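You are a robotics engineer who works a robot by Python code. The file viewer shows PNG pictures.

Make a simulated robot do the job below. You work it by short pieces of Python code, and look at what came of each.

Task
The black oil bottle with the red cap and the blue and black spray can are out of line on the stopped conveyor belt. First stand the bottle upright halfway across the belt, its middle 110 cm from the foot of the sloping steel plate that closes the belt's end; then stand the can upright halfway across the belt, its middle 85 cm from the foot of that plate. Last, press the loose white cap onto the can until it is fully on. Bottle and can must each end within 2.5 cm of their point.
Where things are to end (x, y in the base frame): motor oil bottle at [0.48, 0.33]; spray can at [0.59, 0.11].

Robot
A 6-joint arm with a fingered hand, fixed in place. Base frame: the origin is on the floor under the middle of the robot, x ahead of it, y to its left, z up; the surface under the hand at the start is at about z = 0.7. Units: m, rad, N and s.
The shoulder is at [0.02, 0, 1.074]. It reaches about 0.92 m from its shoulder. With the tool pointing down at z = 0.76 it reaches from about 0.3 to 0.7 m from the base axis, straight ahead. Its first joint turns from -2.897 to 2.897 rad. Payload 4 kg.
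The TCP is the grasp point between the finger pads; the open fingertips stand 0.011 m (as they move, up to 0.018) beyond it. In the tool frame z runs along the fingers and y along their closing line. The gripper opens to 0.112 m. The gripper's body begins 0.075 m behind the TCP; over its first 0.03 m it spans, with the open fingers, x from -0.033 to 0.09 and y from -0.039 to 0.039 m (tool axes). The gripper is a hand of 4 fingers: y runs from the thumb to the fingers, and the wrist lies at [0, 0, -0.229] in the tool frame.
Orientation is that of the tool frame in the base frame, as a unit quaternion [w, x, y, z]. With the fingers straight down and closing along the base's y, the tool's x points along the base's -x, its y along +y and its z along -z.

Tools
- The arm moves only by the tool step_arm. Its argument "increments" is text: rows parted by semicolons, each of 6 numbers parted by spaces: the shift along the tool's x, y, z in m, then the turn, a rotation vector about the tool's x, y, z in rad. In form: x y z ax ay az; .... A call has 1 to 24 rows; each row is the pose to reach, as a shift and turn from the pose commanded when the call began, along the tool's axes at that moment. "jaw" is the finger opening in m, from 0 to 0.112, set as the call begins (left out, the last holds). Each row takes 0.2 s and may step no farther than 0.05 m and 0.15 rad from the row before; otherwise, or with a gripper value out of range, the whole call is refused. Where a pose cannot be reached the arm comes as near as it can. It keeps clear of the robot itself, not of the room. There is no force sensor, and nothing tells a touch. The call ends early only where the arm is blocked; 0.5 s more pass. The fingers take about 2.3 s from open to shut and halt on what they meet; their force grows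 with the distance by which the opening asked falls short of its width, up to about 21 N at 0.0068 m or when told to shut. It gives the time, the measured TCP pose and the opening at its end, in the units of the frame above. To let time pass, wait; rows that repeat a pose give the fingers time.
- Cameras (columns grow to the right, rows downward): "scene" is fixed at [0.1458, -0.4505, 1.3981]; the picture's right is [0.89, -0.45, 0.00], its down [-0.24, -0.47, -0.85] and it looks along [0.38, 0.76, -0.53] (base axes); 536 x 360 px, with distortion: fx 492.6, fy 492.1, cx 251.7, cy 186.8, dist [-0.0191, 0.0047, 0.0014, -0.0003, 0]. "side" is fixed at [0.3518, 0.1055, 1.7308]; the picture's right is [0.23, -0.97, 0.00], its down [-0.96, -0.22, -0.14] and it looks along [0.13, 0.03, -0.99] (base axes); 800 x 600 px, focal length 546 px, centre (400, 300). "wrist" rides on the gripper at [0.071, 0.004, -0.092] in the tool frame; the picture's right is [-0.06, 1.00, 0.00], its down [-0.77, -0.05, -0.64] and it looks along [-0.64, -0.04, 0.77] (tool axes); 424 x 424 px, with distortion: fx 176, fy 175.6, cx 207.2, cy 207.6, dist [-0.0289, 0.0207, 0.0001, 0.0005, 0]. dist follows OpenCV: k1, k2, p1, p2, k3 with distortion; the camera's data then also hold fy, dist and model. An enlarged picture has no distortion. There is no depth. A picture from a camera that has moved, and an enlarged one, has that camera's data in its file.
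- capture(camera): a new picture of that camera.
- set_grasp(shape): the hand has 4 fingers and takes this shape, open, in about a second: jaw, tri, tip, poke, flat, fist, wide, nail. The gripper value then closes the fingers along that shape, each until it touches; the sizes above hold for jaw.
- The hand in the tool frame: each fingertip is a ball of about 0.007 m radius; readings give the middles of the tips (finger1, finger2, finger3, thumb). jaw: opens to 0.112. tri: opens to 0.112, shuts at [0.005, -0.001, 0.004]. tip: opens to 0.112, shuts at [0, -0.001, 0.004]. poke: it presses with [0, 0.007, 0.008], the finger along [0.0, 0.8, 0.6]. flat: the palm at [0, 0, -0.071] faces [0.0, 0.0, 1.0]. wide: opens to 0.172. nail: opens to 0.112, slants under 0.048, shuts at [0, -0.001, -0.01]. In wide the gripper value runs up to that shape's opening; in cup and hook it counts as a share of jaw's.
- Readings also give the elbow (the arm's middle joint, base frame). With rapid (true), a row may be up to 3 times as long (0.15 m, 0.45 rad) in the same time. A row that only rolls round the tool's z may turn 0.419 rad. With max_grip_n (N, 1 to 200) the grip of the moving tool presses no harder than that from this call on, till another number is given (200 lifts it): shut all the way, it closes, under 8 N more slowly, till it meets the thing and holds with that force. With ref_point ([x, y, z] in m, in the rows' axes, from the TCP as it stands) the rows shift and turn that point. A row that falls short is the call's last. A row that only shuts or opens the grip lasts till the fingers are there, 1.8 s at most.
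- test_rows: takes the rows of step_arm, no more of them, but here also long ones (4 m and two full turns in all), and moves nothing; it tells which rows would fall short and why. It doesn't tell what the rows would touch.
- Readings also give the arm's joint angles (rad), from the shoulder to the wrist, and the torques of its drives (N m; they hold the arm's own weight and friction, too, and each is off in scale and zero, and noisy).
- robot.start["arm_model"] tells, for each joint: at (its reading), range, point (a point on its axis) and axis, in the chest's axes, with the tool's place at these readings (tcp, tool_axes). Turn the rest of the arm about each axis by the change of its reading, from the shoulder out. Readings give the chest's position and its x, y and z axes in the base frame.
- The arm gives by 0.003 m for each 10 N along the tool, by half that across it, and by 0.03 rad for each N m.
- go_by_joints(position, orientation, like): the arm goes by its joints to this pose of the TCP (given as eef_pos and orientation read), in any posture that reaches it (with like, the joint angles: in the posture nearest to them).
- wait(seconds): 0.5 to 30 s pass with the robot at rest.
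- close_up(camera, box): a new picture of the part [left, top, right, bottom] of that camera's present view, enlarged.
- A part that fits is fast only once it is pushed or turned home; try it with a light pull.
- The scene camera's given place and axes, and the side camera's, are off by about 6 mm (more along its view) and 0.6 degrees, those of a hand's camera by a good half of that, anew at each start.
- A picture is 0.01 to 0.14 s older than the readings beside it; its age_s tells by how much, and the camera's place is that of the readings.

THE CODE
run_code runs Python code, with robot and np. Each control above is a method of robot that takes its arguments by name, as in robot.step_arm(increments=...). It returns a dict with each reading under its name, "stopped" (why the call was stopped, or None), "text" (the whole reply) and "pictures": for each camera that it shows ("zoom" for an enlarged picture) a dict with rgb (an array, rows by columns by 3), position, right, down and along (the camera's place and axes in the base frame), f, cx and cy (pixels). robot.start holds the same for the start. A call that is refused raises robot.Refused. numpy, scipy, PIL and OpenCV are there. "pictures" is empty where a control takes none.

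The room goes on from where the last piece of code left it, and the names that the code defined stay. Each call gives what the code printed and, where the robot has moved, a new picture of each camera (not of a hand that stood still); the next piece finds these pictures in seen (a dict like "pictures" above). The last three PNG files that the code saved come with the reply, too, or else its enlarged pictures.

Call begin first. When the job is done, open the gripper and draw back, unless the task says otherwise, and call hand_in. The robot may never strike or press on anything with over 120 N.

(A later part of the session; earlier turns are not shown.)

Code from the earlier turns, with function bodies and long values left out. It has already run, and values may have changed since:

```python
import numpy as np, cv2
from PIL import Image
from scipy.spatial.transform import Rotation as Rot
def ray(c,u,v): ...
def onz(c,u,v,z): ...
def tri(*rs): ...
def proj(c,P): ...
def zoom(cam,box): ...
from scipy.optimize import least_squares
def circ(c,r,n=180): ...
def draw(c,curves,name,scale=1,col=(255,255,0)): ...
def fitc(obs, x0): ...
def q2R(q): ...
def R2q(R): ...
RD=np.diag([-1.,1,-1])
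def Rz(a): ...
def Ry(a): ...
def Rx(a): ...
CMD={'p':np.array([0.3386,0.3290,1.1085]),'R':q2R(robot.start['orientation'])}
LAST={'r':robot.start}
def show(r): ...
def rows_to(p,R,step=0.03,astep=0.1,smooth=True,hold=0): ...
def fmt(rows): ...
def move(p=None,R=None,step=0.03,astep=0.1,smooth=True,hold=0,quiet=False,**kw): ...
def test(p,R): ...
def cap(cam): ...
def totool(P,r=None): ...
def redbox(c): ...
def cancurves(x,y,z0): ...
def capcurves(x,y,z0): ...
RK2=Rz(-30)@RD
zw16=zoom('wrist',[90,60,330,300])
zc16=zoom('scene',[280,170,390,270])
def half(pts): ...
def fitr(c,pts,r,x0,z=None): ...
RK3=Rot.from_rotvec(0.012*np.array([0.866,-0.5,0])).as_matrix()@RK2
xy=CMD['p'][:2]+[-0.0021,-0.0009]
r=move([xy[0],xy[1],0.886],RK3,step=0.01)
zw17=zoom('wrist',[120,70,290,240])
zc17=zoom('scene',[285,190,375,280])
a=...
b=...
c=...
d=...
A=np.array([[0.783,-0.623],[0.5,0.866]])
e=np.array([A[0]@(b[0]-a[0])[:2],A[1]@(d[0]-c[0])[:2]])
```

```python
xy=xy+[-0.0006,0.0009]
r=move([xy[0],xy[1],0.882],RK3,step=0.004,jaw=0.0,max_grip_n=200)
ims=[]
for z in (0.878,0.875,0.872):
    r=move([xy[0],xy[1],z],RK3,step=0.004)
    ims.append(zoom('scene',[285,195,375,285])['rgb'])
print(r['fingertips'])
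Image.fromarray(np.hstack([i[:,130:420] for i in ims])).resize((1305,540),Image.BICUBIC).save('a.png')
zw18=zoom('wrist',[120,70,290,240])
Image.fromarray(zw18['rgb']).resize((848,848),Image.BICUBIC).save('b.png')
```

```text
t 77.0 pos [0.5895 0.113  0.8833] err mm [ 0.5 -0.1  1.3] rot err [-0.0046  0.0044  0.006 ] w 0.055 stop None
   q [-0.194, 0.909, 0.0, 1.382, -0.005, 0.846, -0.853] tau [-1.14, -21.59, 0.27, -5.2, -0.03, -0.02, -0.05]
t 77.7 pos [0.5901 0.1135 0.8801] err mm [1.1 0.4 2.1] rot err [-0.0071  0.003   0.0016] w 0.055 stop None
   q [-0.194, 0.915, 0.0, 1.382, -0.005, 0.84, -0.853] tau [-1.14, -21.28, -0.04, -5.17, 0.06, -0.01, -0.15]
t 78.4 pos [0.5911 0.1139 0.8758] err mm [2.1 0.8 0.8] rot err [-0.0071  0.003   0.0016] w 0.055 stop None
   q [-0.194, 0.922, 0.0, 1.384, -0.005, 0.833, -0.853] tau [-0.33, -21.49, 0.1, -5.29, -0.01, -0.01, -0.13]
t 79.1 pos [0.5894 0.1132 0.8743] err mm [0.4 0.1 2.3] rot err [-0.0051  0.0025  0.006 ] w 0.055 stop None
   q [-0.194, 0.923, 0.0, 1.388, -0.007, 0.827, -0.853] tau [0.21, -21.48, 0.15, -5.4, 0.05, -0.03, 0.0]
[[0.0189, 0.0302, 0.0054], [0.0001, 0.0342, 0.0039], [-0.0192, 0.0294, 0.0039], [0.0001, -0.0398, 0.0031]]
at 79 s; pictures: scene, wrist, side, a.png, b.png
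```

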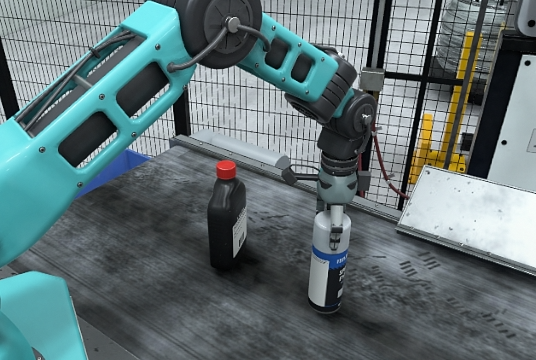

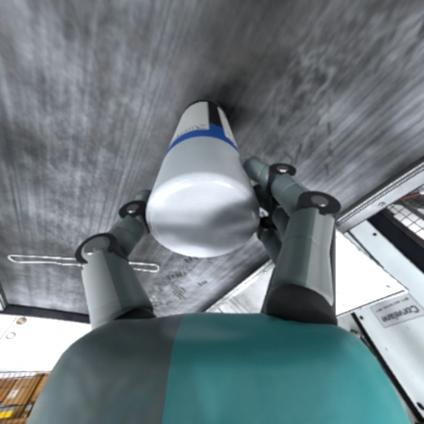

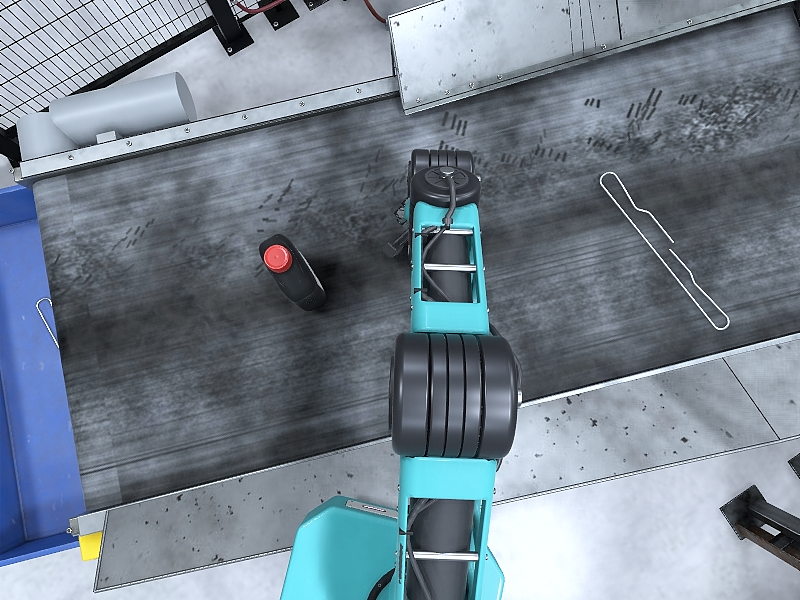

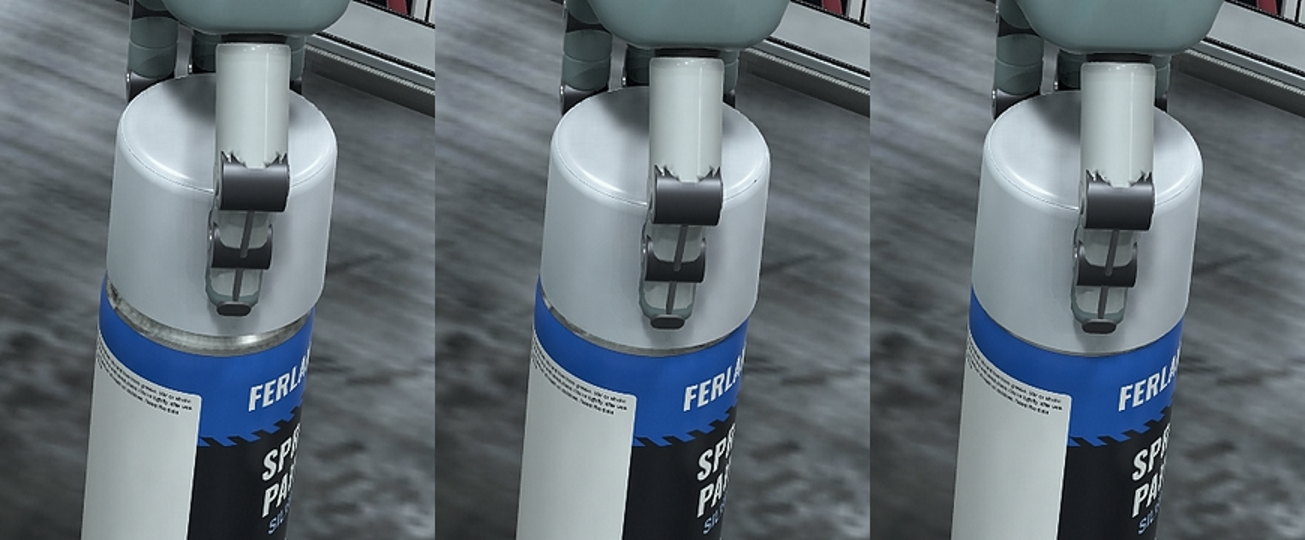

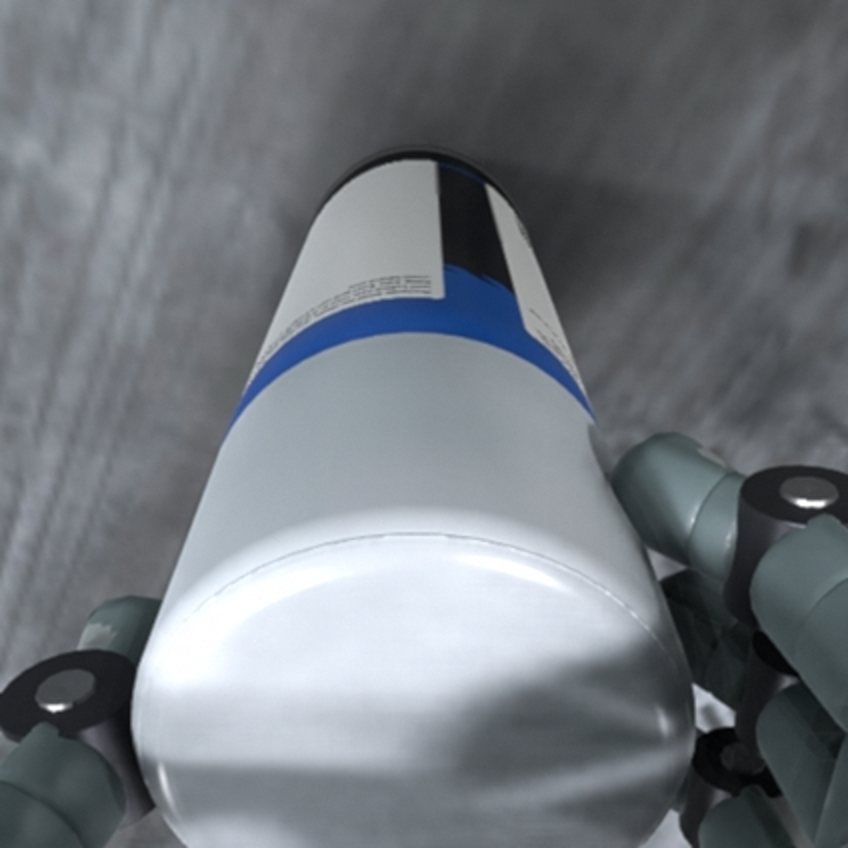

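```python
ims=[]
for z in (0.870,0.868,0.866,0.864,0.862,0.860):
    r=move([xy[0],xy[1],z],RK3,step=0.004)
    F=(r['joint torques'][1]+21.5)/0.58;print('   F~',round(F,1))
    ims.append(zoom('scene',[285,195,375,285])['rgb'])
    if F>24: break
print(r['fingertips'])
Image.fromarray(np.hstack([i[:,160:390] for i in ims])).save('a.png')
zw18=zoom('wrist',[120,70,290,240])
Image.fromarray(zw18['rgb']).resize((848,848),Image.BICUBIC).save('b.png')
```

```text
t 79.6 pos [0.591  0.1133 0.8733] err mm [2.  0.2 3.3] rot err [-0.0051  0.0025  0.006 ] w 0.055 stop None
   q [-0.192, 0.925, 0.0, 1.384, -0.009, 0.827, -0.853] tau [-0.57, -20.14, 0.02, -4.57, 0.16, -0.16, -0.08]
   F~ 2.3
t 80.0 pos [0.591  0.1133 0.8732] err mm [2.  0.2 5.2] rot err [-0.0037  0.      0.006 ] w 0.0551 stop None
   q [-0.192, 0.925, 0.0, 1.384, -0.01, 0.827, -0.853] tau [-0.83, -18.17, -0.21, -3.84, 0.37, -0.42, -0.05]
   F~ 5.7
t 80.7 pos [0.5911 0.1141 0.8737] err mm [2.1 1.  7.7] rot err [-0.0018 -0.0004 -0.0047] w 0.0546 stop None
   q [-0.19, 0.925, 0.0, 1.388, -0.012, 0.82, -0.845] tau [-0.02, -16.49, -0.32, -3.3, 0.17, -0.65, -0.09]
   F~ 8.6
t 81.2 pos [0.5909 0.1145 0.8733] err mm [1.9 1.4 9.3] rot err [-0.0009 -0.0048  0.0016] w 0.0546 stop None
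   q [-0.192, 0.925, 0.0, 1.391, -0.012, 0.815, -0.846] tau [-1.12, -14.79, -0.17, -1.99, 0.12, -0.48, -0.03]
   F~ 11.6
t 81.7 pos [0.5905 0.1142 0.8724] err mm [ 1.5  1.1 10.4] rot err [-0.0009 -0.0048  0.0016] w 0.054 stop None
   q [-0.19, 0.925, 0.0, 1.391, -0.012, 0.813, -0.848] tau [0.13, -12.67, -0.17, -1.56, 0.38, -0.61, -0.05]
   F~ 15.2
t 82.3 pos [0.5909 0.1139 0.8719] err mm [ 1.9  0.8 11.9] rot err [ 0.0005 -0.0073  0.0016] w 0.054 stop None
   q [-0.19, 0.927, 0.0, 1.391, -0.012, 0.812, -0.848] tau [0.86, -9.25, 0.36, -1.13, 0.63, -0.95, -0.09]
   F~ 21.1
[[0.0192, 0.0284, 0.0039], [0.0001, 0.0342, 0.0039], [-0.0182, 0.0287, 0.0042], [0.0007, -0.0402, 0.0019]]
at 82 s; pictures: scene, wrist, side, a.png, b.png
```

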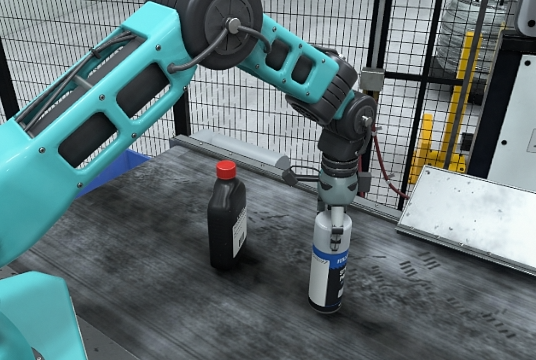

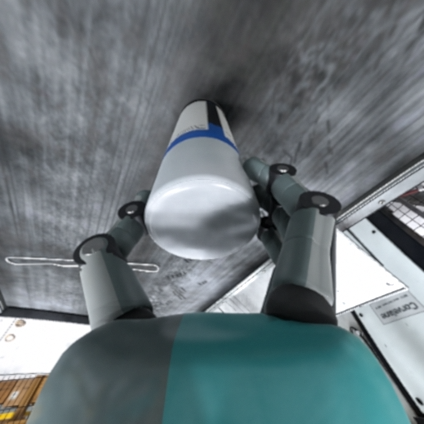

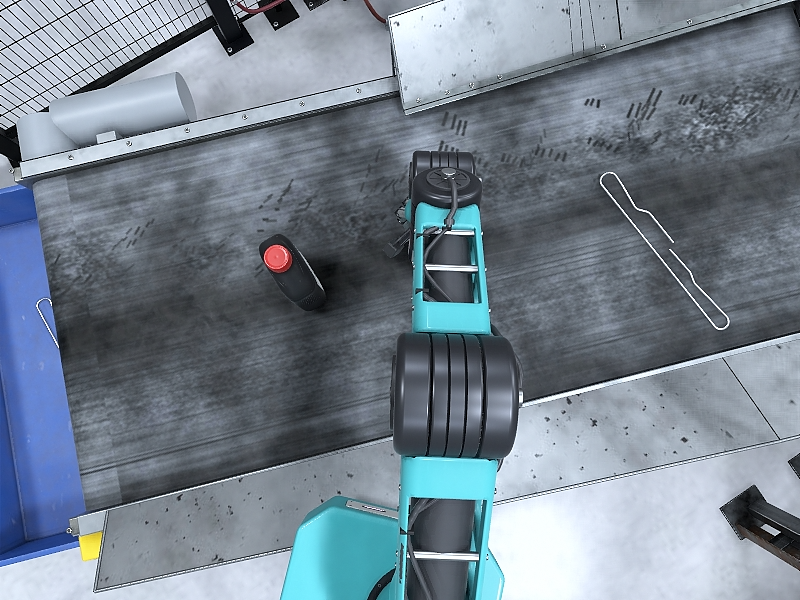

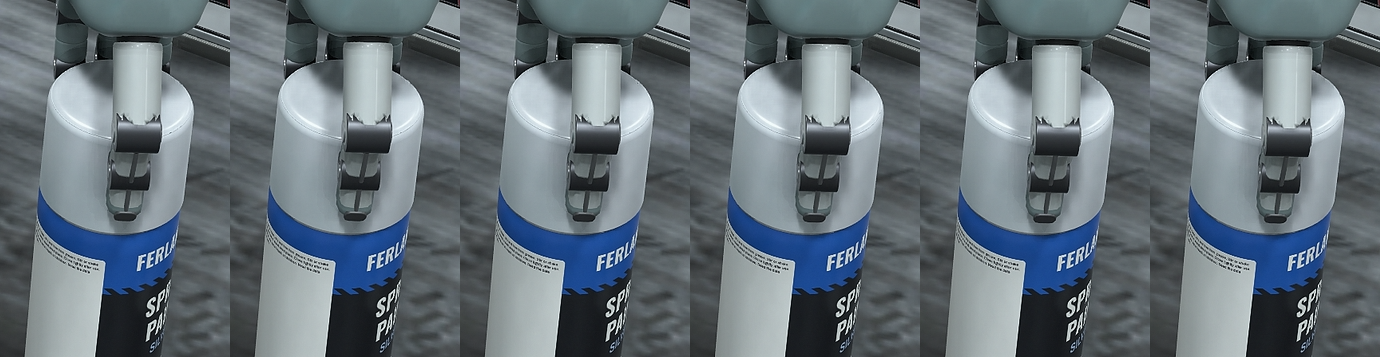

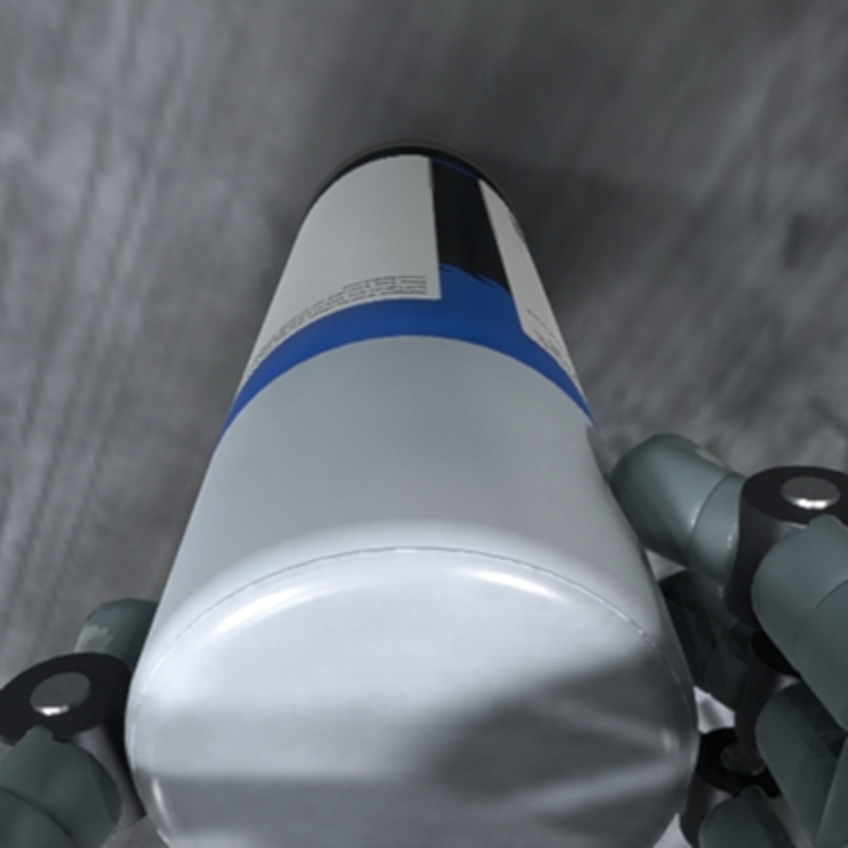

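```python
r=move([xy[0],xy[1],0.870],RK3,step=0.004)
r=move(jaw=0.078,hold=2)
r=move(jaw=0.112,hold=1)
r=move([xy[0],xy[1],0.96],RK2,step=0.02)
zc19=zoom('scene',[285,195,375,285]);zc19b=zoom('scene',[270,200,390,320])
W19=cap('wrist');zw19=zoom('wrist',[147,70,267,190])
Image.fromarray(zc19['rgb']).resize((1072,720),Image.BICUBIC).save('a.png')
draw(zw19,[circ([0.5905,0.111,z],0.033) for z in (0.699,0.845,0.892)],'b.png',2)
```

```text
t 83.4 pos [0.5906 0.1121 0.8742] err mm [ 1.6 -1.   4.2] rot err [-0.0004 -0.0029 -0.0003] w 0.0547 stop None
   q [-0.188, 0.922, 0.0, 1.393, -0.014, 0.815, -0.846] tau [-0.6, -19.0, 0.16, -4.54, 0.47, -0.03, -0.03]
t 85.2 pos [0.5896 0.1121 0.8719] err mm [ 0.6 -1.   1.9] rot err [-0.0018 -0.0004 -0.0003] w 0.0788 stop None
   q [-0.19, 0.927, 0.0, 1.391, -0.01, 0.817, -0.848] tau [-1.2, -21.96, 0.03, -5.23, -0.08, -0.04, -0.15]
t 86.6 pos [0.5896 0.1121 0.8719] err mm [ 0.6 -1.   1.9] rot err [-0.0018 -0.0004 -0.0003] w 0.1119 stop None
   q [-0.19, 0.927, 0.0, 1.391, -0.01, 0.817, -0.848] tau [-0.97, -22.4, 0.1, -5.75, -0.04, 0.0, -0.11]
t 88.5 pos [0.5896 0.1133 0.9607] err mm [0.6 0.2 0.7] rot err [-0.001  -0.0039  0.0016] w 0.1119 stop None
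   q [-0.195, 0.801, 0.0, 1.325, 0.0, 1.012, -0.852] tau [-0.75, -20.52, -0.02, -5.76, -0.04, 0.09, -0.15]
at 88 s; pictures: scene, wrist, side, a.png, b.png
```

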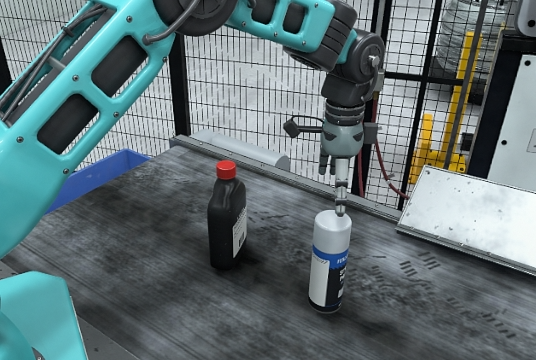

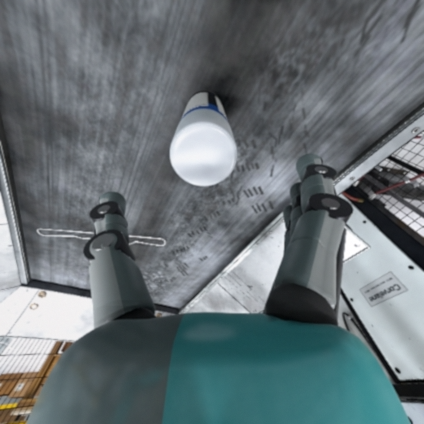

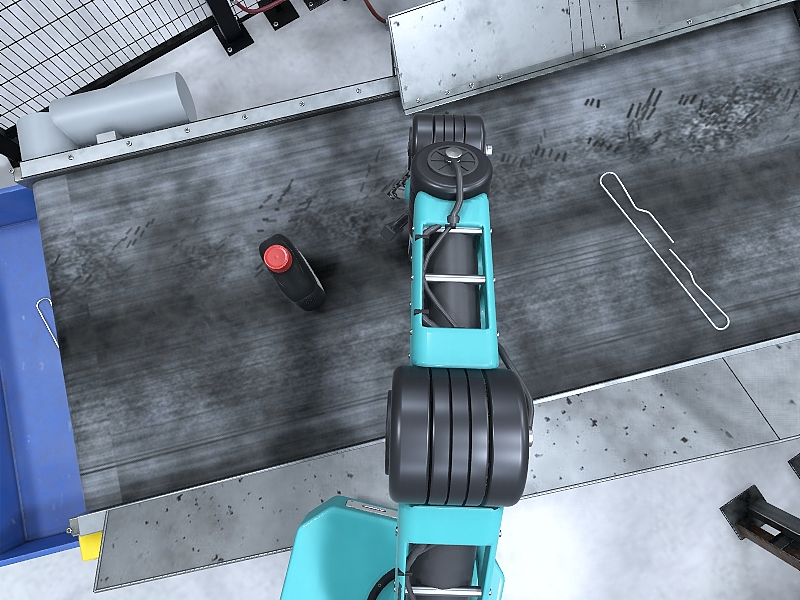

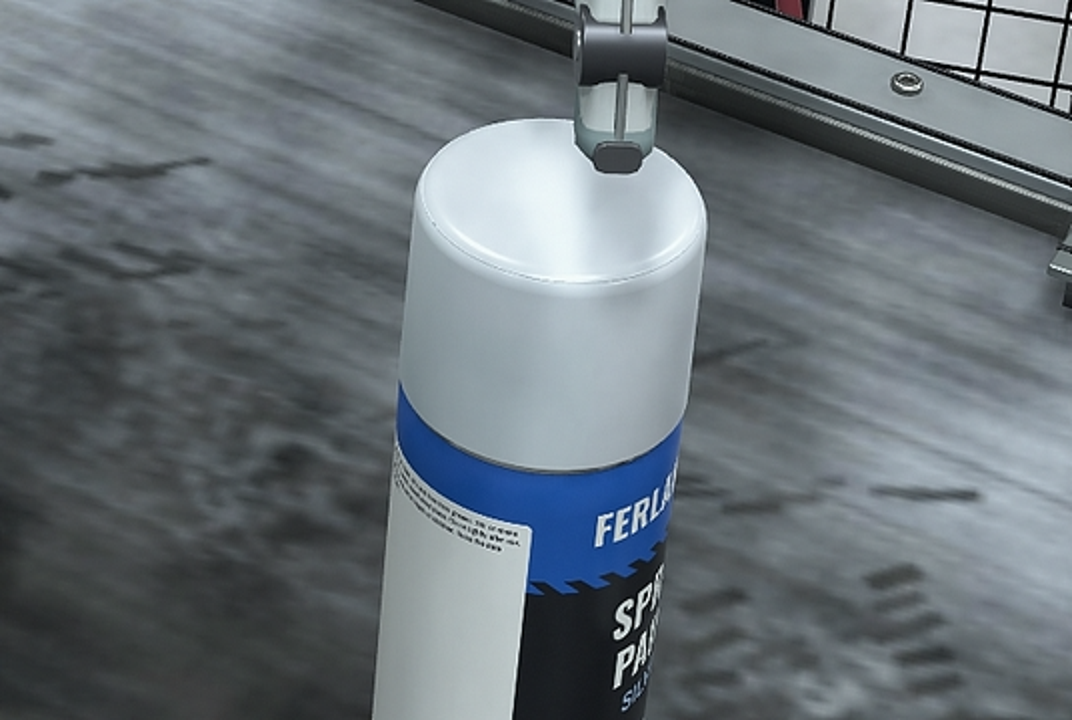

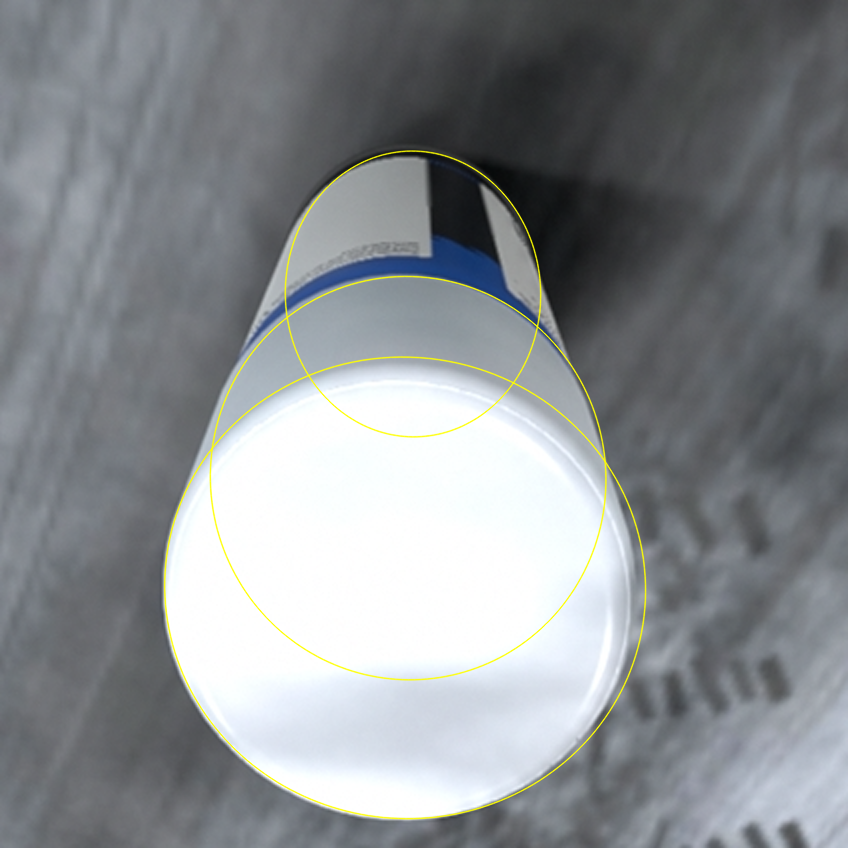

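```python
r=robot.set_grasp(shape='fist');LAST['r']=r;print(r['text'])
r=robot.wait(seconds=1.0);LAST['r']=r;print(r['fingertips'])
Image.fromarray(zoom('scene',[290,120,400,230])['rgb']).resize((1072,720),Image.BICUBIC).save('a.png')
r=move([xy[0],xy[1],0.96],Rz(40)@RD,astep=0.14)
Image.fromarray(zoom('scene',[290,120,400,230])['rgb']).resize((1072,720),Image.BICUBIC).save('b.png')
```

```text
t: 90.1
eef_pos: [0.5897, 0.1131, 0.9604]
orientation: [0.002, 0.258, 0.966, 0.0]
width: 0.0002
shape: fist
fingertips: [[0.0192, -0.032, -0.0848], [-0.0002, -0.0013, 0.006], [-0.0185, -0.032, -0.0868], [-0.0002, -0.0072, 0.0022]]
joint angles: [-0.195, 0.803, 0.0, 1.325, 0.0, 1.012, -0.852]
joint torques: [-1.11, -20.81, 0.27, -6.07, 0.0, 0.04, -0.1]
elbow: [0.3164, 0.0596, 1.3182]
chest position: [-0.0009, 0.0006, 1.0759]
chest axes: [[1.0, 0.0, 0.0], [0.0, 1.0, 0.0], [0.0, 0.0, 1.0]]
[[0.0192, -0.032, -0.0848], [0.0008, -0.0084, 0.0013], [-0.0185, -0.032, -0.0868], [0.0001, -0.0154, 0.0013]]
t 94.3 pos [0.5895 0.112  0.9611] err mm [ 0.5 -1.1  1.1] rot err [-0.0012 -0.0026  0.0023] w 0.0002 stop None
   q [-0.195, 0.799, 0.0, 1.326, 0.003, 1.012, -2.08] tau [-1.24, -21.04, -0.01, -5.77, 0.13, 0.07, 0.02]
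at 94 s; pictures: scene, wrist, side, a.png, b.png
```

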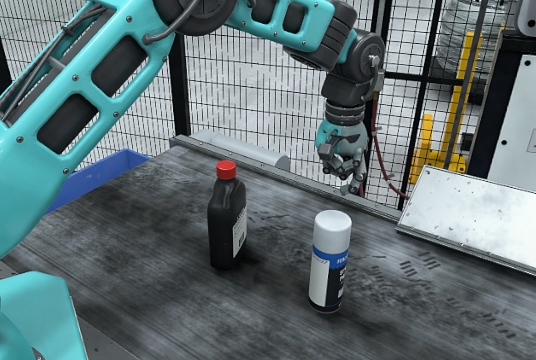

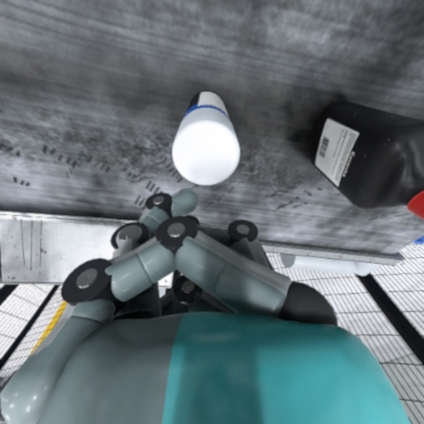

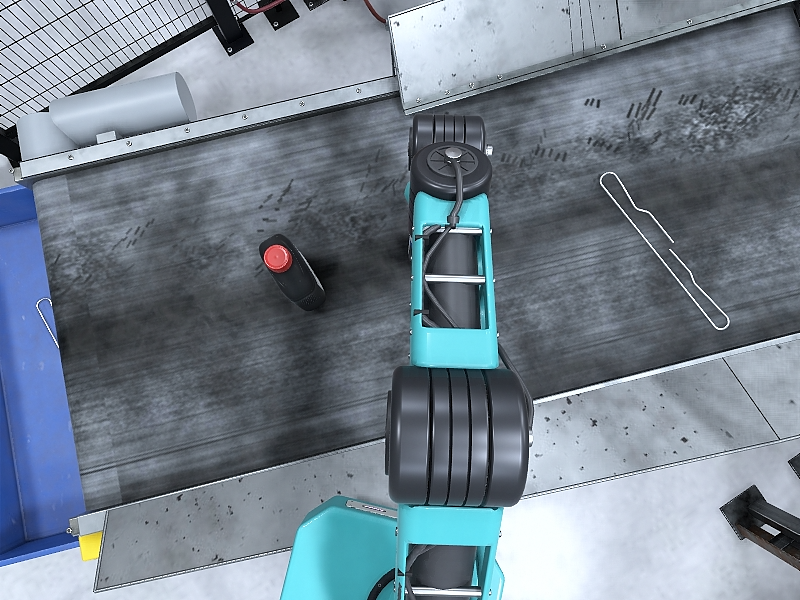

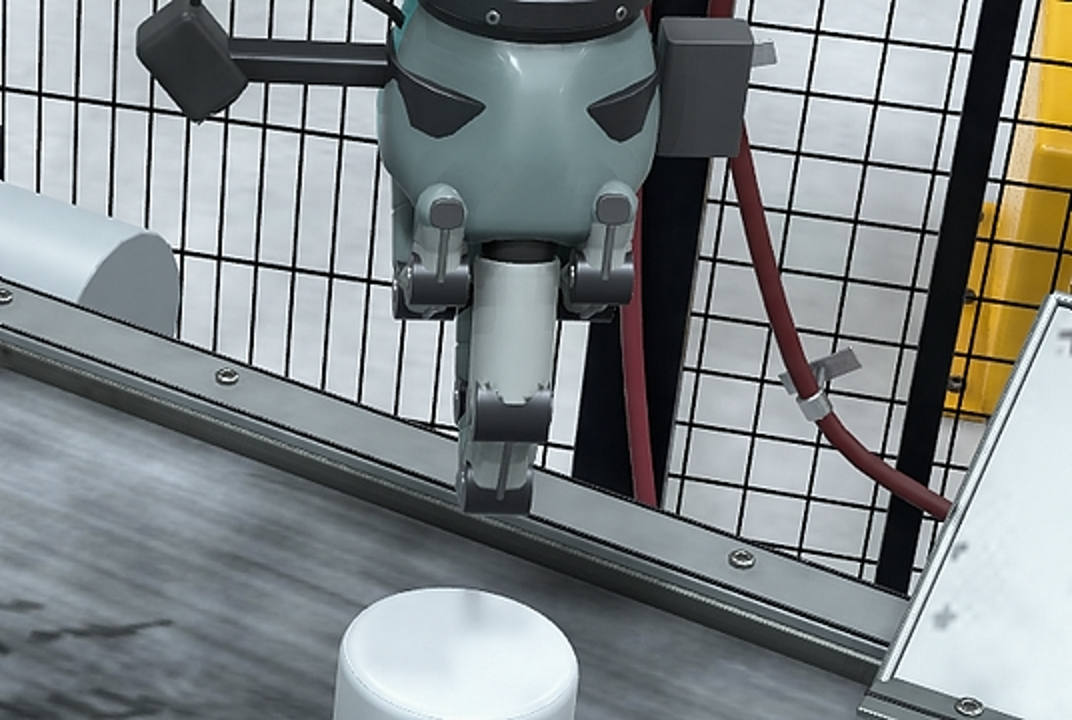

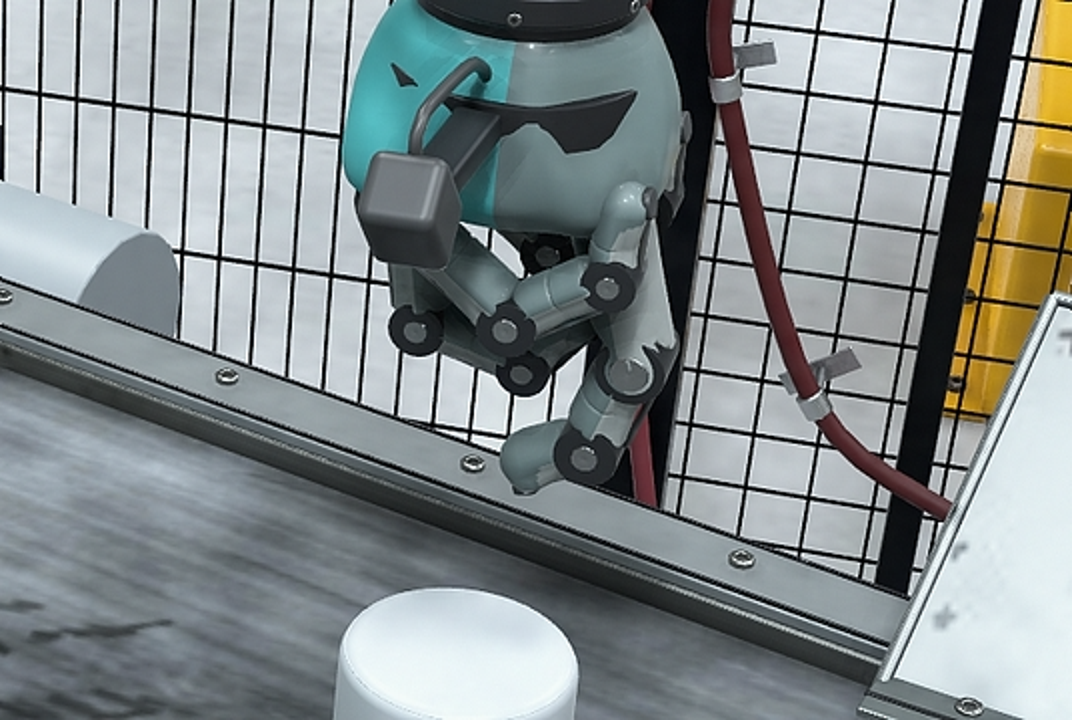

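```python
r=move([xy[0],xy[1],0.975],Rz(40)@RD)
r=robot.set_grasp(shape='jaw');LAST['r']=r;print(r['fingertips'],r['width'])
r=robot.wait(seconds=1.0);print(r['fingertips'],r['width'])
r=move(jaw=0.0,hold=3)
r=robot.wait(seconds=1.0);LAST['r']=r;print(r['fingertips'],r['width'])
Image.fromarray(zoom('scene',[290,110,400,220])['rgb']).resize((1072,720),Image.BICUBIC).save('a.png')
```

```text
t 95.0 pos [0.5904 0.1123 0.9769] err mm [ 1.4 -0.8  1.9] rot err [-0.0031 -0.0032  0.0023] w 0.0002 stop None
   q [-0.195, 0.782, 0.0, 1.311, 0.005, 1.047, -2.079] tau [-0.7, -20.62, -0.03, -5.74, 0.0, 0.08, -0.08]
[[0.0191, 0.0434, 0.0102], [0.0001, 0.0445, 0.0101], [-0.019, 0.0452, 0.0099], [-0.0002, -0.0605, 0.0049]] 0.1112
[[0.019, 0.0629, 0.0034], [0.0003, 0.0616, 0.0048], [-0.0186, 0.0629, 0.0039], [-0.0003, -0.0641, 0.0032]] 0.1116
t 102.6 pos [0.5906 0.1124 0.9768] err mm [ 1.6 -0.7  1.8] rot err [-0.0031 -0.0032  0.0023] w 0.0 stop None
   q [-0.195, 0.782, 0.0, 1.309, 0.005, 1.047, -2.079] tau [-1.2, -21.07, -0.42, -5.96, 0.03, 0.08, -0.1]
[[0.0181, -0.0088, -0.0011], [0.0004, 0.0076, 0.0059], [-0.0196, -0.0074, -0.0011], [0.0002, 0.0007, -0.0013]] 0.0
at 104 s; pictures: scene, wrist, side, a.png
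```

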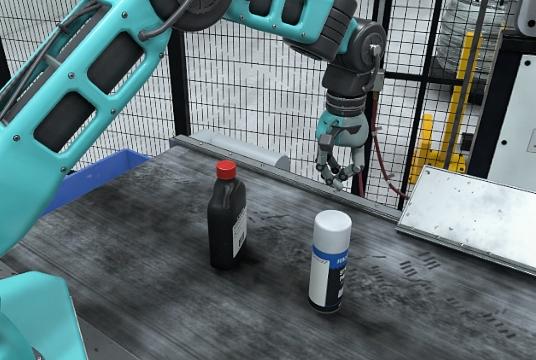

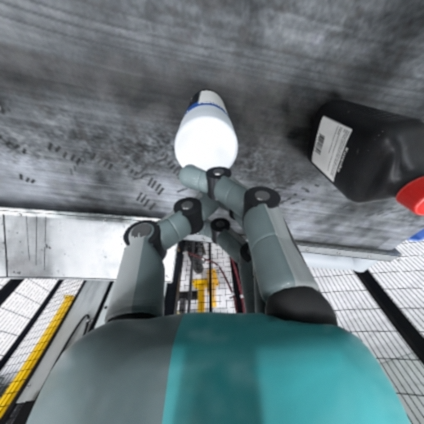

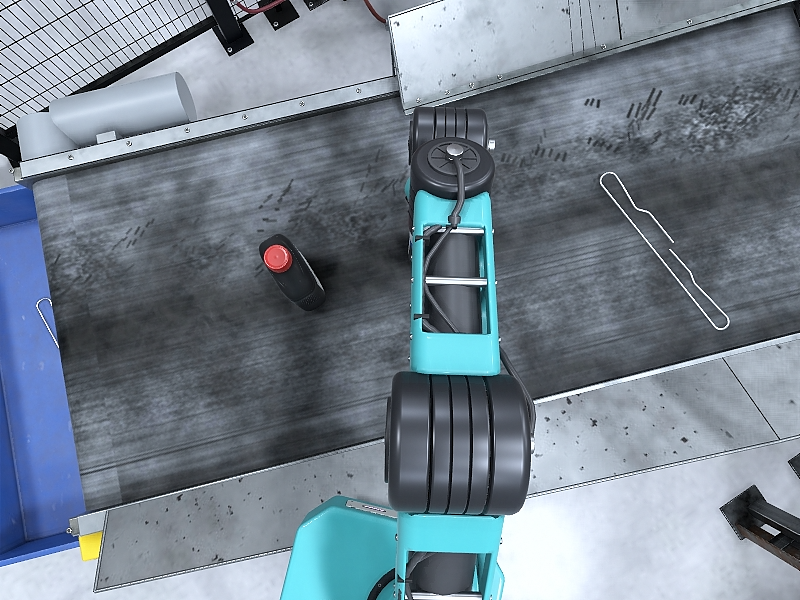

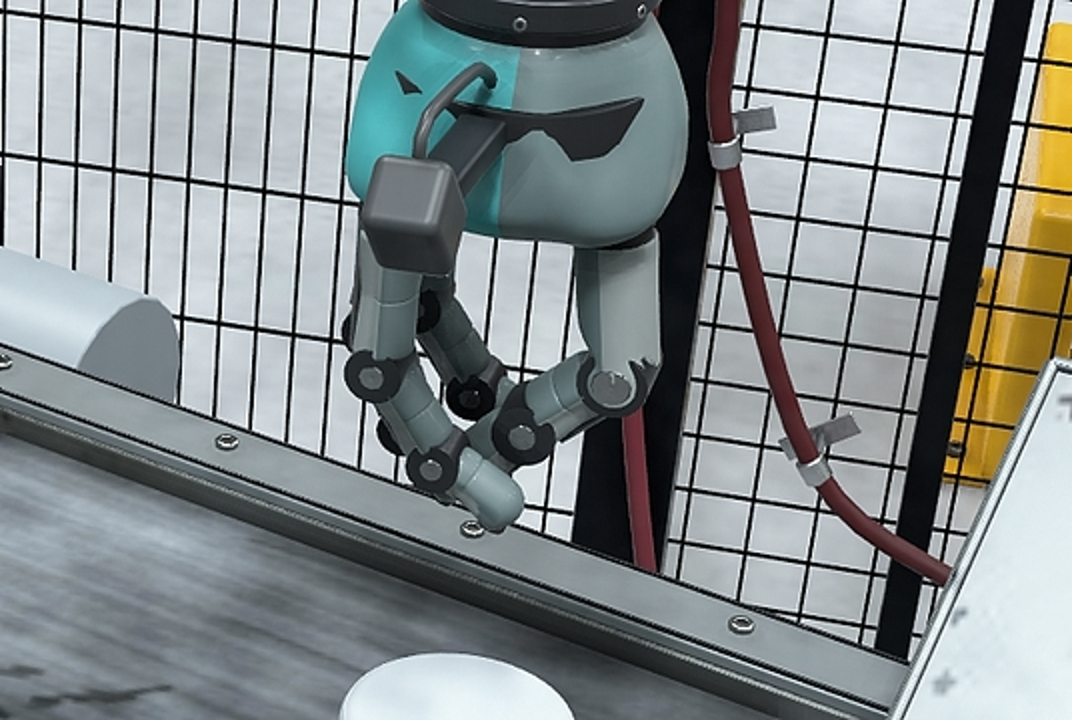

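```python
r=move(jaw=0.04,hold=1)
r=move(jaw=0.016,hold=1)
r=robot.wait(seconds=0.6);LAST['r']=r;print(r['fingertips'],r['width'])
RP=Rz(40)@RD
pxy=np.array([0.5905,0.111])-np.array([0.0009,-0.0003])+(RP@np.array([0,-0.002,0]))[:2]
r=move([pxy[0],pxy[1],0.915],RP,step=0.015)
ims=[]
for z in (0.908,0.905,0.902):
    r=move([pxy[0],pxy[1],z],RP,step=0.004)
    print('   F~',round((r['joint torques'][1]+21.3)/0.58,1),r['fingertips'])
Image.fromarray(zoom('scene',[285,175,385,275])['rgb']).resize((1072,720),Image.BICUBIC).save('a.png')
```

```text
t 105.0 pos [0.5906 0.1124 0.9768] err mm [ 1.6 -0.7  1.8] rot err [-0.0031 -0.0032  0.0023] w 0.04 stop None
   q [-0.195, 0.782, 0.0, 1.309, 0.005, 1.047, -2.079] tau [-0.99, -21.15, -0.12, -6.28, -0.01, 0.02, -0.08]
t 106.8 pos [0.5906 0.1124 0.9768] err mm [ 1.6 -0.7  1.8] rot err [-0.0031 -0.0032  0.0023] w 0.0143 stop None
   q [-0.195, 0.782, 0.0, 1.309, 0.005, 1.047, -2.079] tau [-1.02, -20.73, 0.06, -6.01, 0.04, 0.05, -0.09]
[[0.0193, 0.0156, 0.0055], [-0.0004, 0.015, 0.005], [-0.0183, 0.0146, 0.0047], [0.0001, -0.0163, 0.0032]] 0.0137
t 109.2 pos [0.5917 0.1099 0.9165] err mm [0.8 0.1 1.5] rot err [-0.0031 -0.0032  0.0023] w 0.0137 stop None
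   q [-0.192, 0.864, 0.0, 1.356, 0.003, 0.92, -2.082] tau [-1.13, -21.25, -0.04, -6.02, -0.01, 0.09, -0.09]
t 110.0 pos [0.5925 0.1094 0.9108] err mm [ 1.6 -0.4  2.8] rot err [-0.0031 -0.0032  0.0023] w 0.0138 stop None
   q [-0.19, 0.871, 0.0, 1.363, 0.003, 0.906, -2.084] tau [-0.92, -18.43, -0.23, -4.57, -0.02, -0.39, -0.1]
   F~ 4.9 [[0.0193, 0.0156, 0.0055], [-0.0004, 0.015, 0.005], [-0.0183, 0.0146, 0.0047], [0.0001, -0.0163, 0.0032]]
t 110.9 pos [0.5917 0.1093 0.9098] err mm [ 0.8 -0.5  4.8] rot err [-0.0012 -0.0026  0.0042] w 0.0183 stop None
   q [-0.19, 0.873, 0.0, 1.363, 0.002, 0.904, -2.082] tau [-0.72, -17.09, -0.07, -4.15, 0.04, -0.37, -0.03]
   F~ 7.3 [[0.0189, 0.0141, 0.0039], [-0.0001, 0.015, 0.0041], [-0.0193, 0.0154, 0.004], [0.0001, -0.0158, 0.0016]]
t 111.8 pos [0.5915 0.1098 0.9097] err mm [0.6 0.  7.7] rot err [ 0.0014 -0.0038  0.0042] w 0.0156 stop None
   q [-0.19, 0.873, 0.0, 1.363, -0.002, 0.904, -2.08] tau [-0.18, -14.25, -0.35, -2.99, 0.01, -0.68, -0.06]
   F~ 12.2 [[0.0192, 0.0132, 0.0042], [0.0002, 0.0139, 0.0032], [-0.0189, 0.014, 0.0045], [0.0, -0.0141, 0.0022]]
at 112 s; pictures: scene, wrist, side, a.png
```

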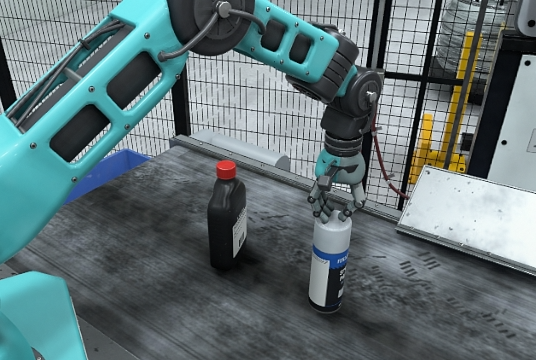

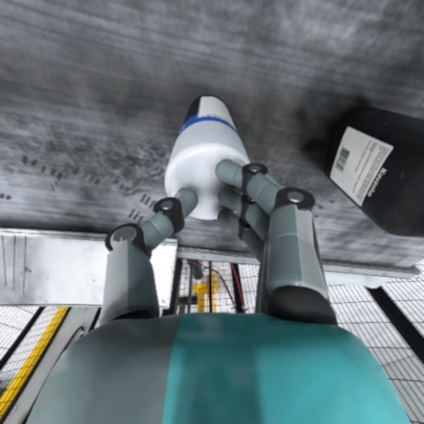

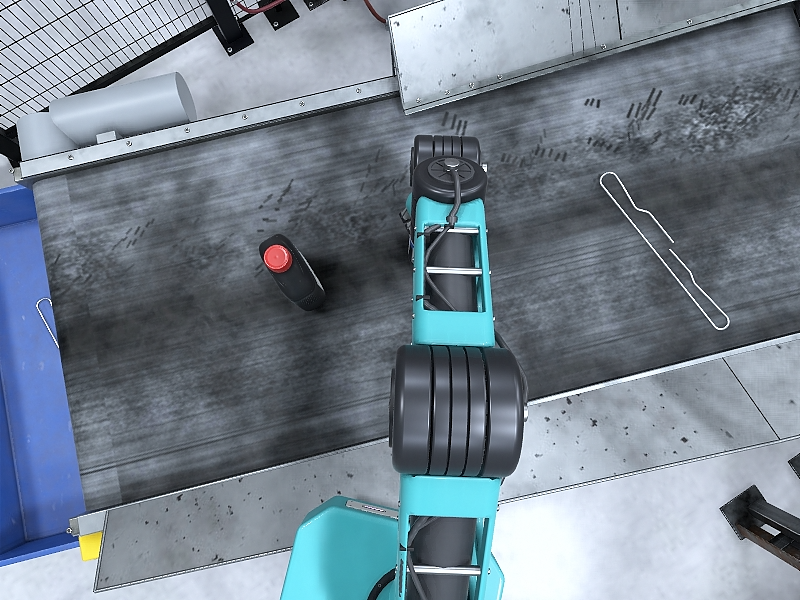

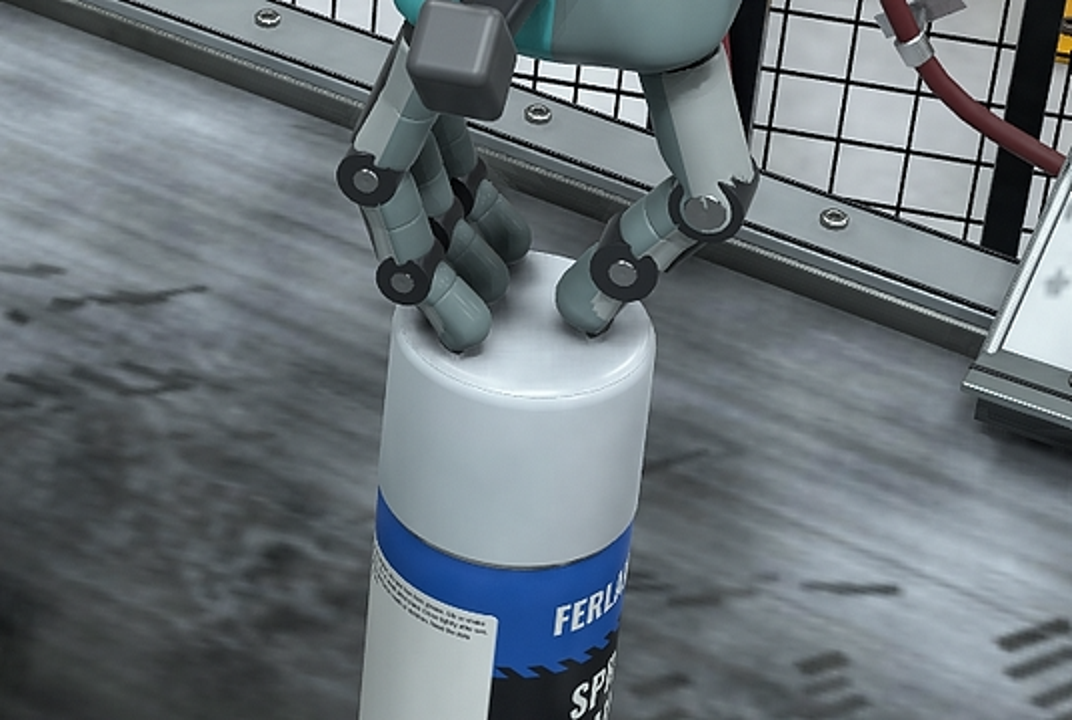

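```python
ims=[zoom('scene',[285,195,375,285])['rgb']]
for z in (0.899,0.896,0.893,0.890,0.887,0.884):
    r=move([pxy[0],pxy[1],z],RP,step=0.004)
    F=(r['joint torques'][1]+21.3)/0.58
    print('   F~',round(F,1),r['fingertips'])
    ims.append(zoom('scene',[285,195,375,285])['rgb'])
    t=np.array(r['fingertips'])
    if F>44 or abs(r['eef_pos'][0]-0.5915)>0.004 or abs(r['eef_pos'][1]-0.1098)>0.004 or t[:,2].min()<-0.004: break
Image.fromarray(np.hstack([i[:,170:380] for i in ims])).save('a.png')
Image.fromarray(zoom('scene',[270,170,400,320])['rgb']).resize((1072,720),Image.BICUBIC).save('b.png')
```

```text
t 112.7 pos [0.5922 0.1094 0.9098] err mm [ 1.3 -0.4 10.8] rot err [ 0.0014 -0.0038  0.0042] w 0.0171 stop None
   q [-0.188, 0.874, 0.0, 1.36, -0.002, 0.904, -2.082] tau [-0.58, -10.27, 0.07, -1.48, 0.04, -1.13, 0.0]
   F~ 19.0 [[0.0188, 0.014, 0.0041], [-0.0003, 0.0153, 0.0033], [-0.0189, 0.014, 0.0045], [-0.0009, -0.0158, 0.0015]]
t 113.6 pos [0.5918 0.1096 0.91  ] err mm [ 0.9 -0.2 14. ] rot err [ 0.0021 -0.0056  0.0042] w 0.0159 stop None
   q [-0.19, 0.873, 0.0, 1.363, 0.0, 0.901, -2.082] tau [-1.09, -6.21, -0.09, -0.2, -0.16, -1.04, -0.05]
   F~ 26.0 [[0.0188, 0.014, 0.0041], [-0.0003, 0.0153, 0.0033], [-0.0189, 0.014, 0.0045], [0.0002, -0.0157, 0.0025]]
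t 114.5 pos [0.5922 0.1095 0.9101] err mm [ 1.3 -0.3 17.1] rot err [ 0.0007 -0.0019  0.0023] w 0.0151 stop None
   q [-0.19, 0.876, 0.0, 1.356, 0.0, 0.908, -2.082] tau [-0.98, -4.22, 0.11, 0.21, -0.01, -1.61, -0.11]
   F~ 29.4 [[0.0188, 0.014, 0.0041], [-0.0003, 0.0153, 0.0033], [-0.0189, 0.014, 0.0045], [0.0002, -0.0157, 0.0025]]
t 115.4 pos [0.5932 0.1094 0.9107] err mm [ 2.3 -0.4 20.7] rot err [-0.0024 -0.0051  0.0042] w 0.017 stop None
   q [-0.19, 0.876, 0.0, 1.358, 0.002, 0.904, -2.084] tau [-1.4, -0.28, 0.24, 1.5, -0.14, -1.66, -0.11]
   F~ 36.2 [[0.0191, 0.0157, 0.0043], [-0.0003, 0.0153, 0.0033], [-0.0197, 0.0166, 0.0036], [0.0003, -0.0145, 0.0037]]
t 116.2 pos [0.5932 0.1098 0.9106] err mm [ 2.3  0.  23.6] rot err [-0.0005 -0.0044  0.0042] w 0.0173 stop None
   q [-0.188, 0.876, 0.0, 1.358, -0.003, 0.902, -2.082] tau [-0.3, 2.87, 0.29, 2.6, -0.04, -2.04, -0.03]
   F~ 41.7 [[0.0192, 0.0144, 0.0033], [-0.0003, 0.0153, 0.0033], [-0.0188, 0.0148, 0.004], [0.0, -0.0161, 0.0025]]
t 116.8 pos [0.5932 0.1099 0.9107] err mm [ 2.3  0.1 26.7] rot err [ 0.0015 -0.0101  0.0023] w 0.0167 stop None
   q [-0.19, 0.876, 0.0, 1.358, 0.0, 0.902, -2.082] tau [-1.88, 6.98, 0.04, 5.12, -0.05, -2.36, -0.13]
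   F~ 48.8 [[0.0192, 0.0144, 0.0033], [-0.0003, 0.0153, 0.0033], [-0.0188, 0.0148, 0.004], [0.0, -0.0161, 0.0025]]
at 117 s; pictures: scene, wrist, side, a.png, b.png
```

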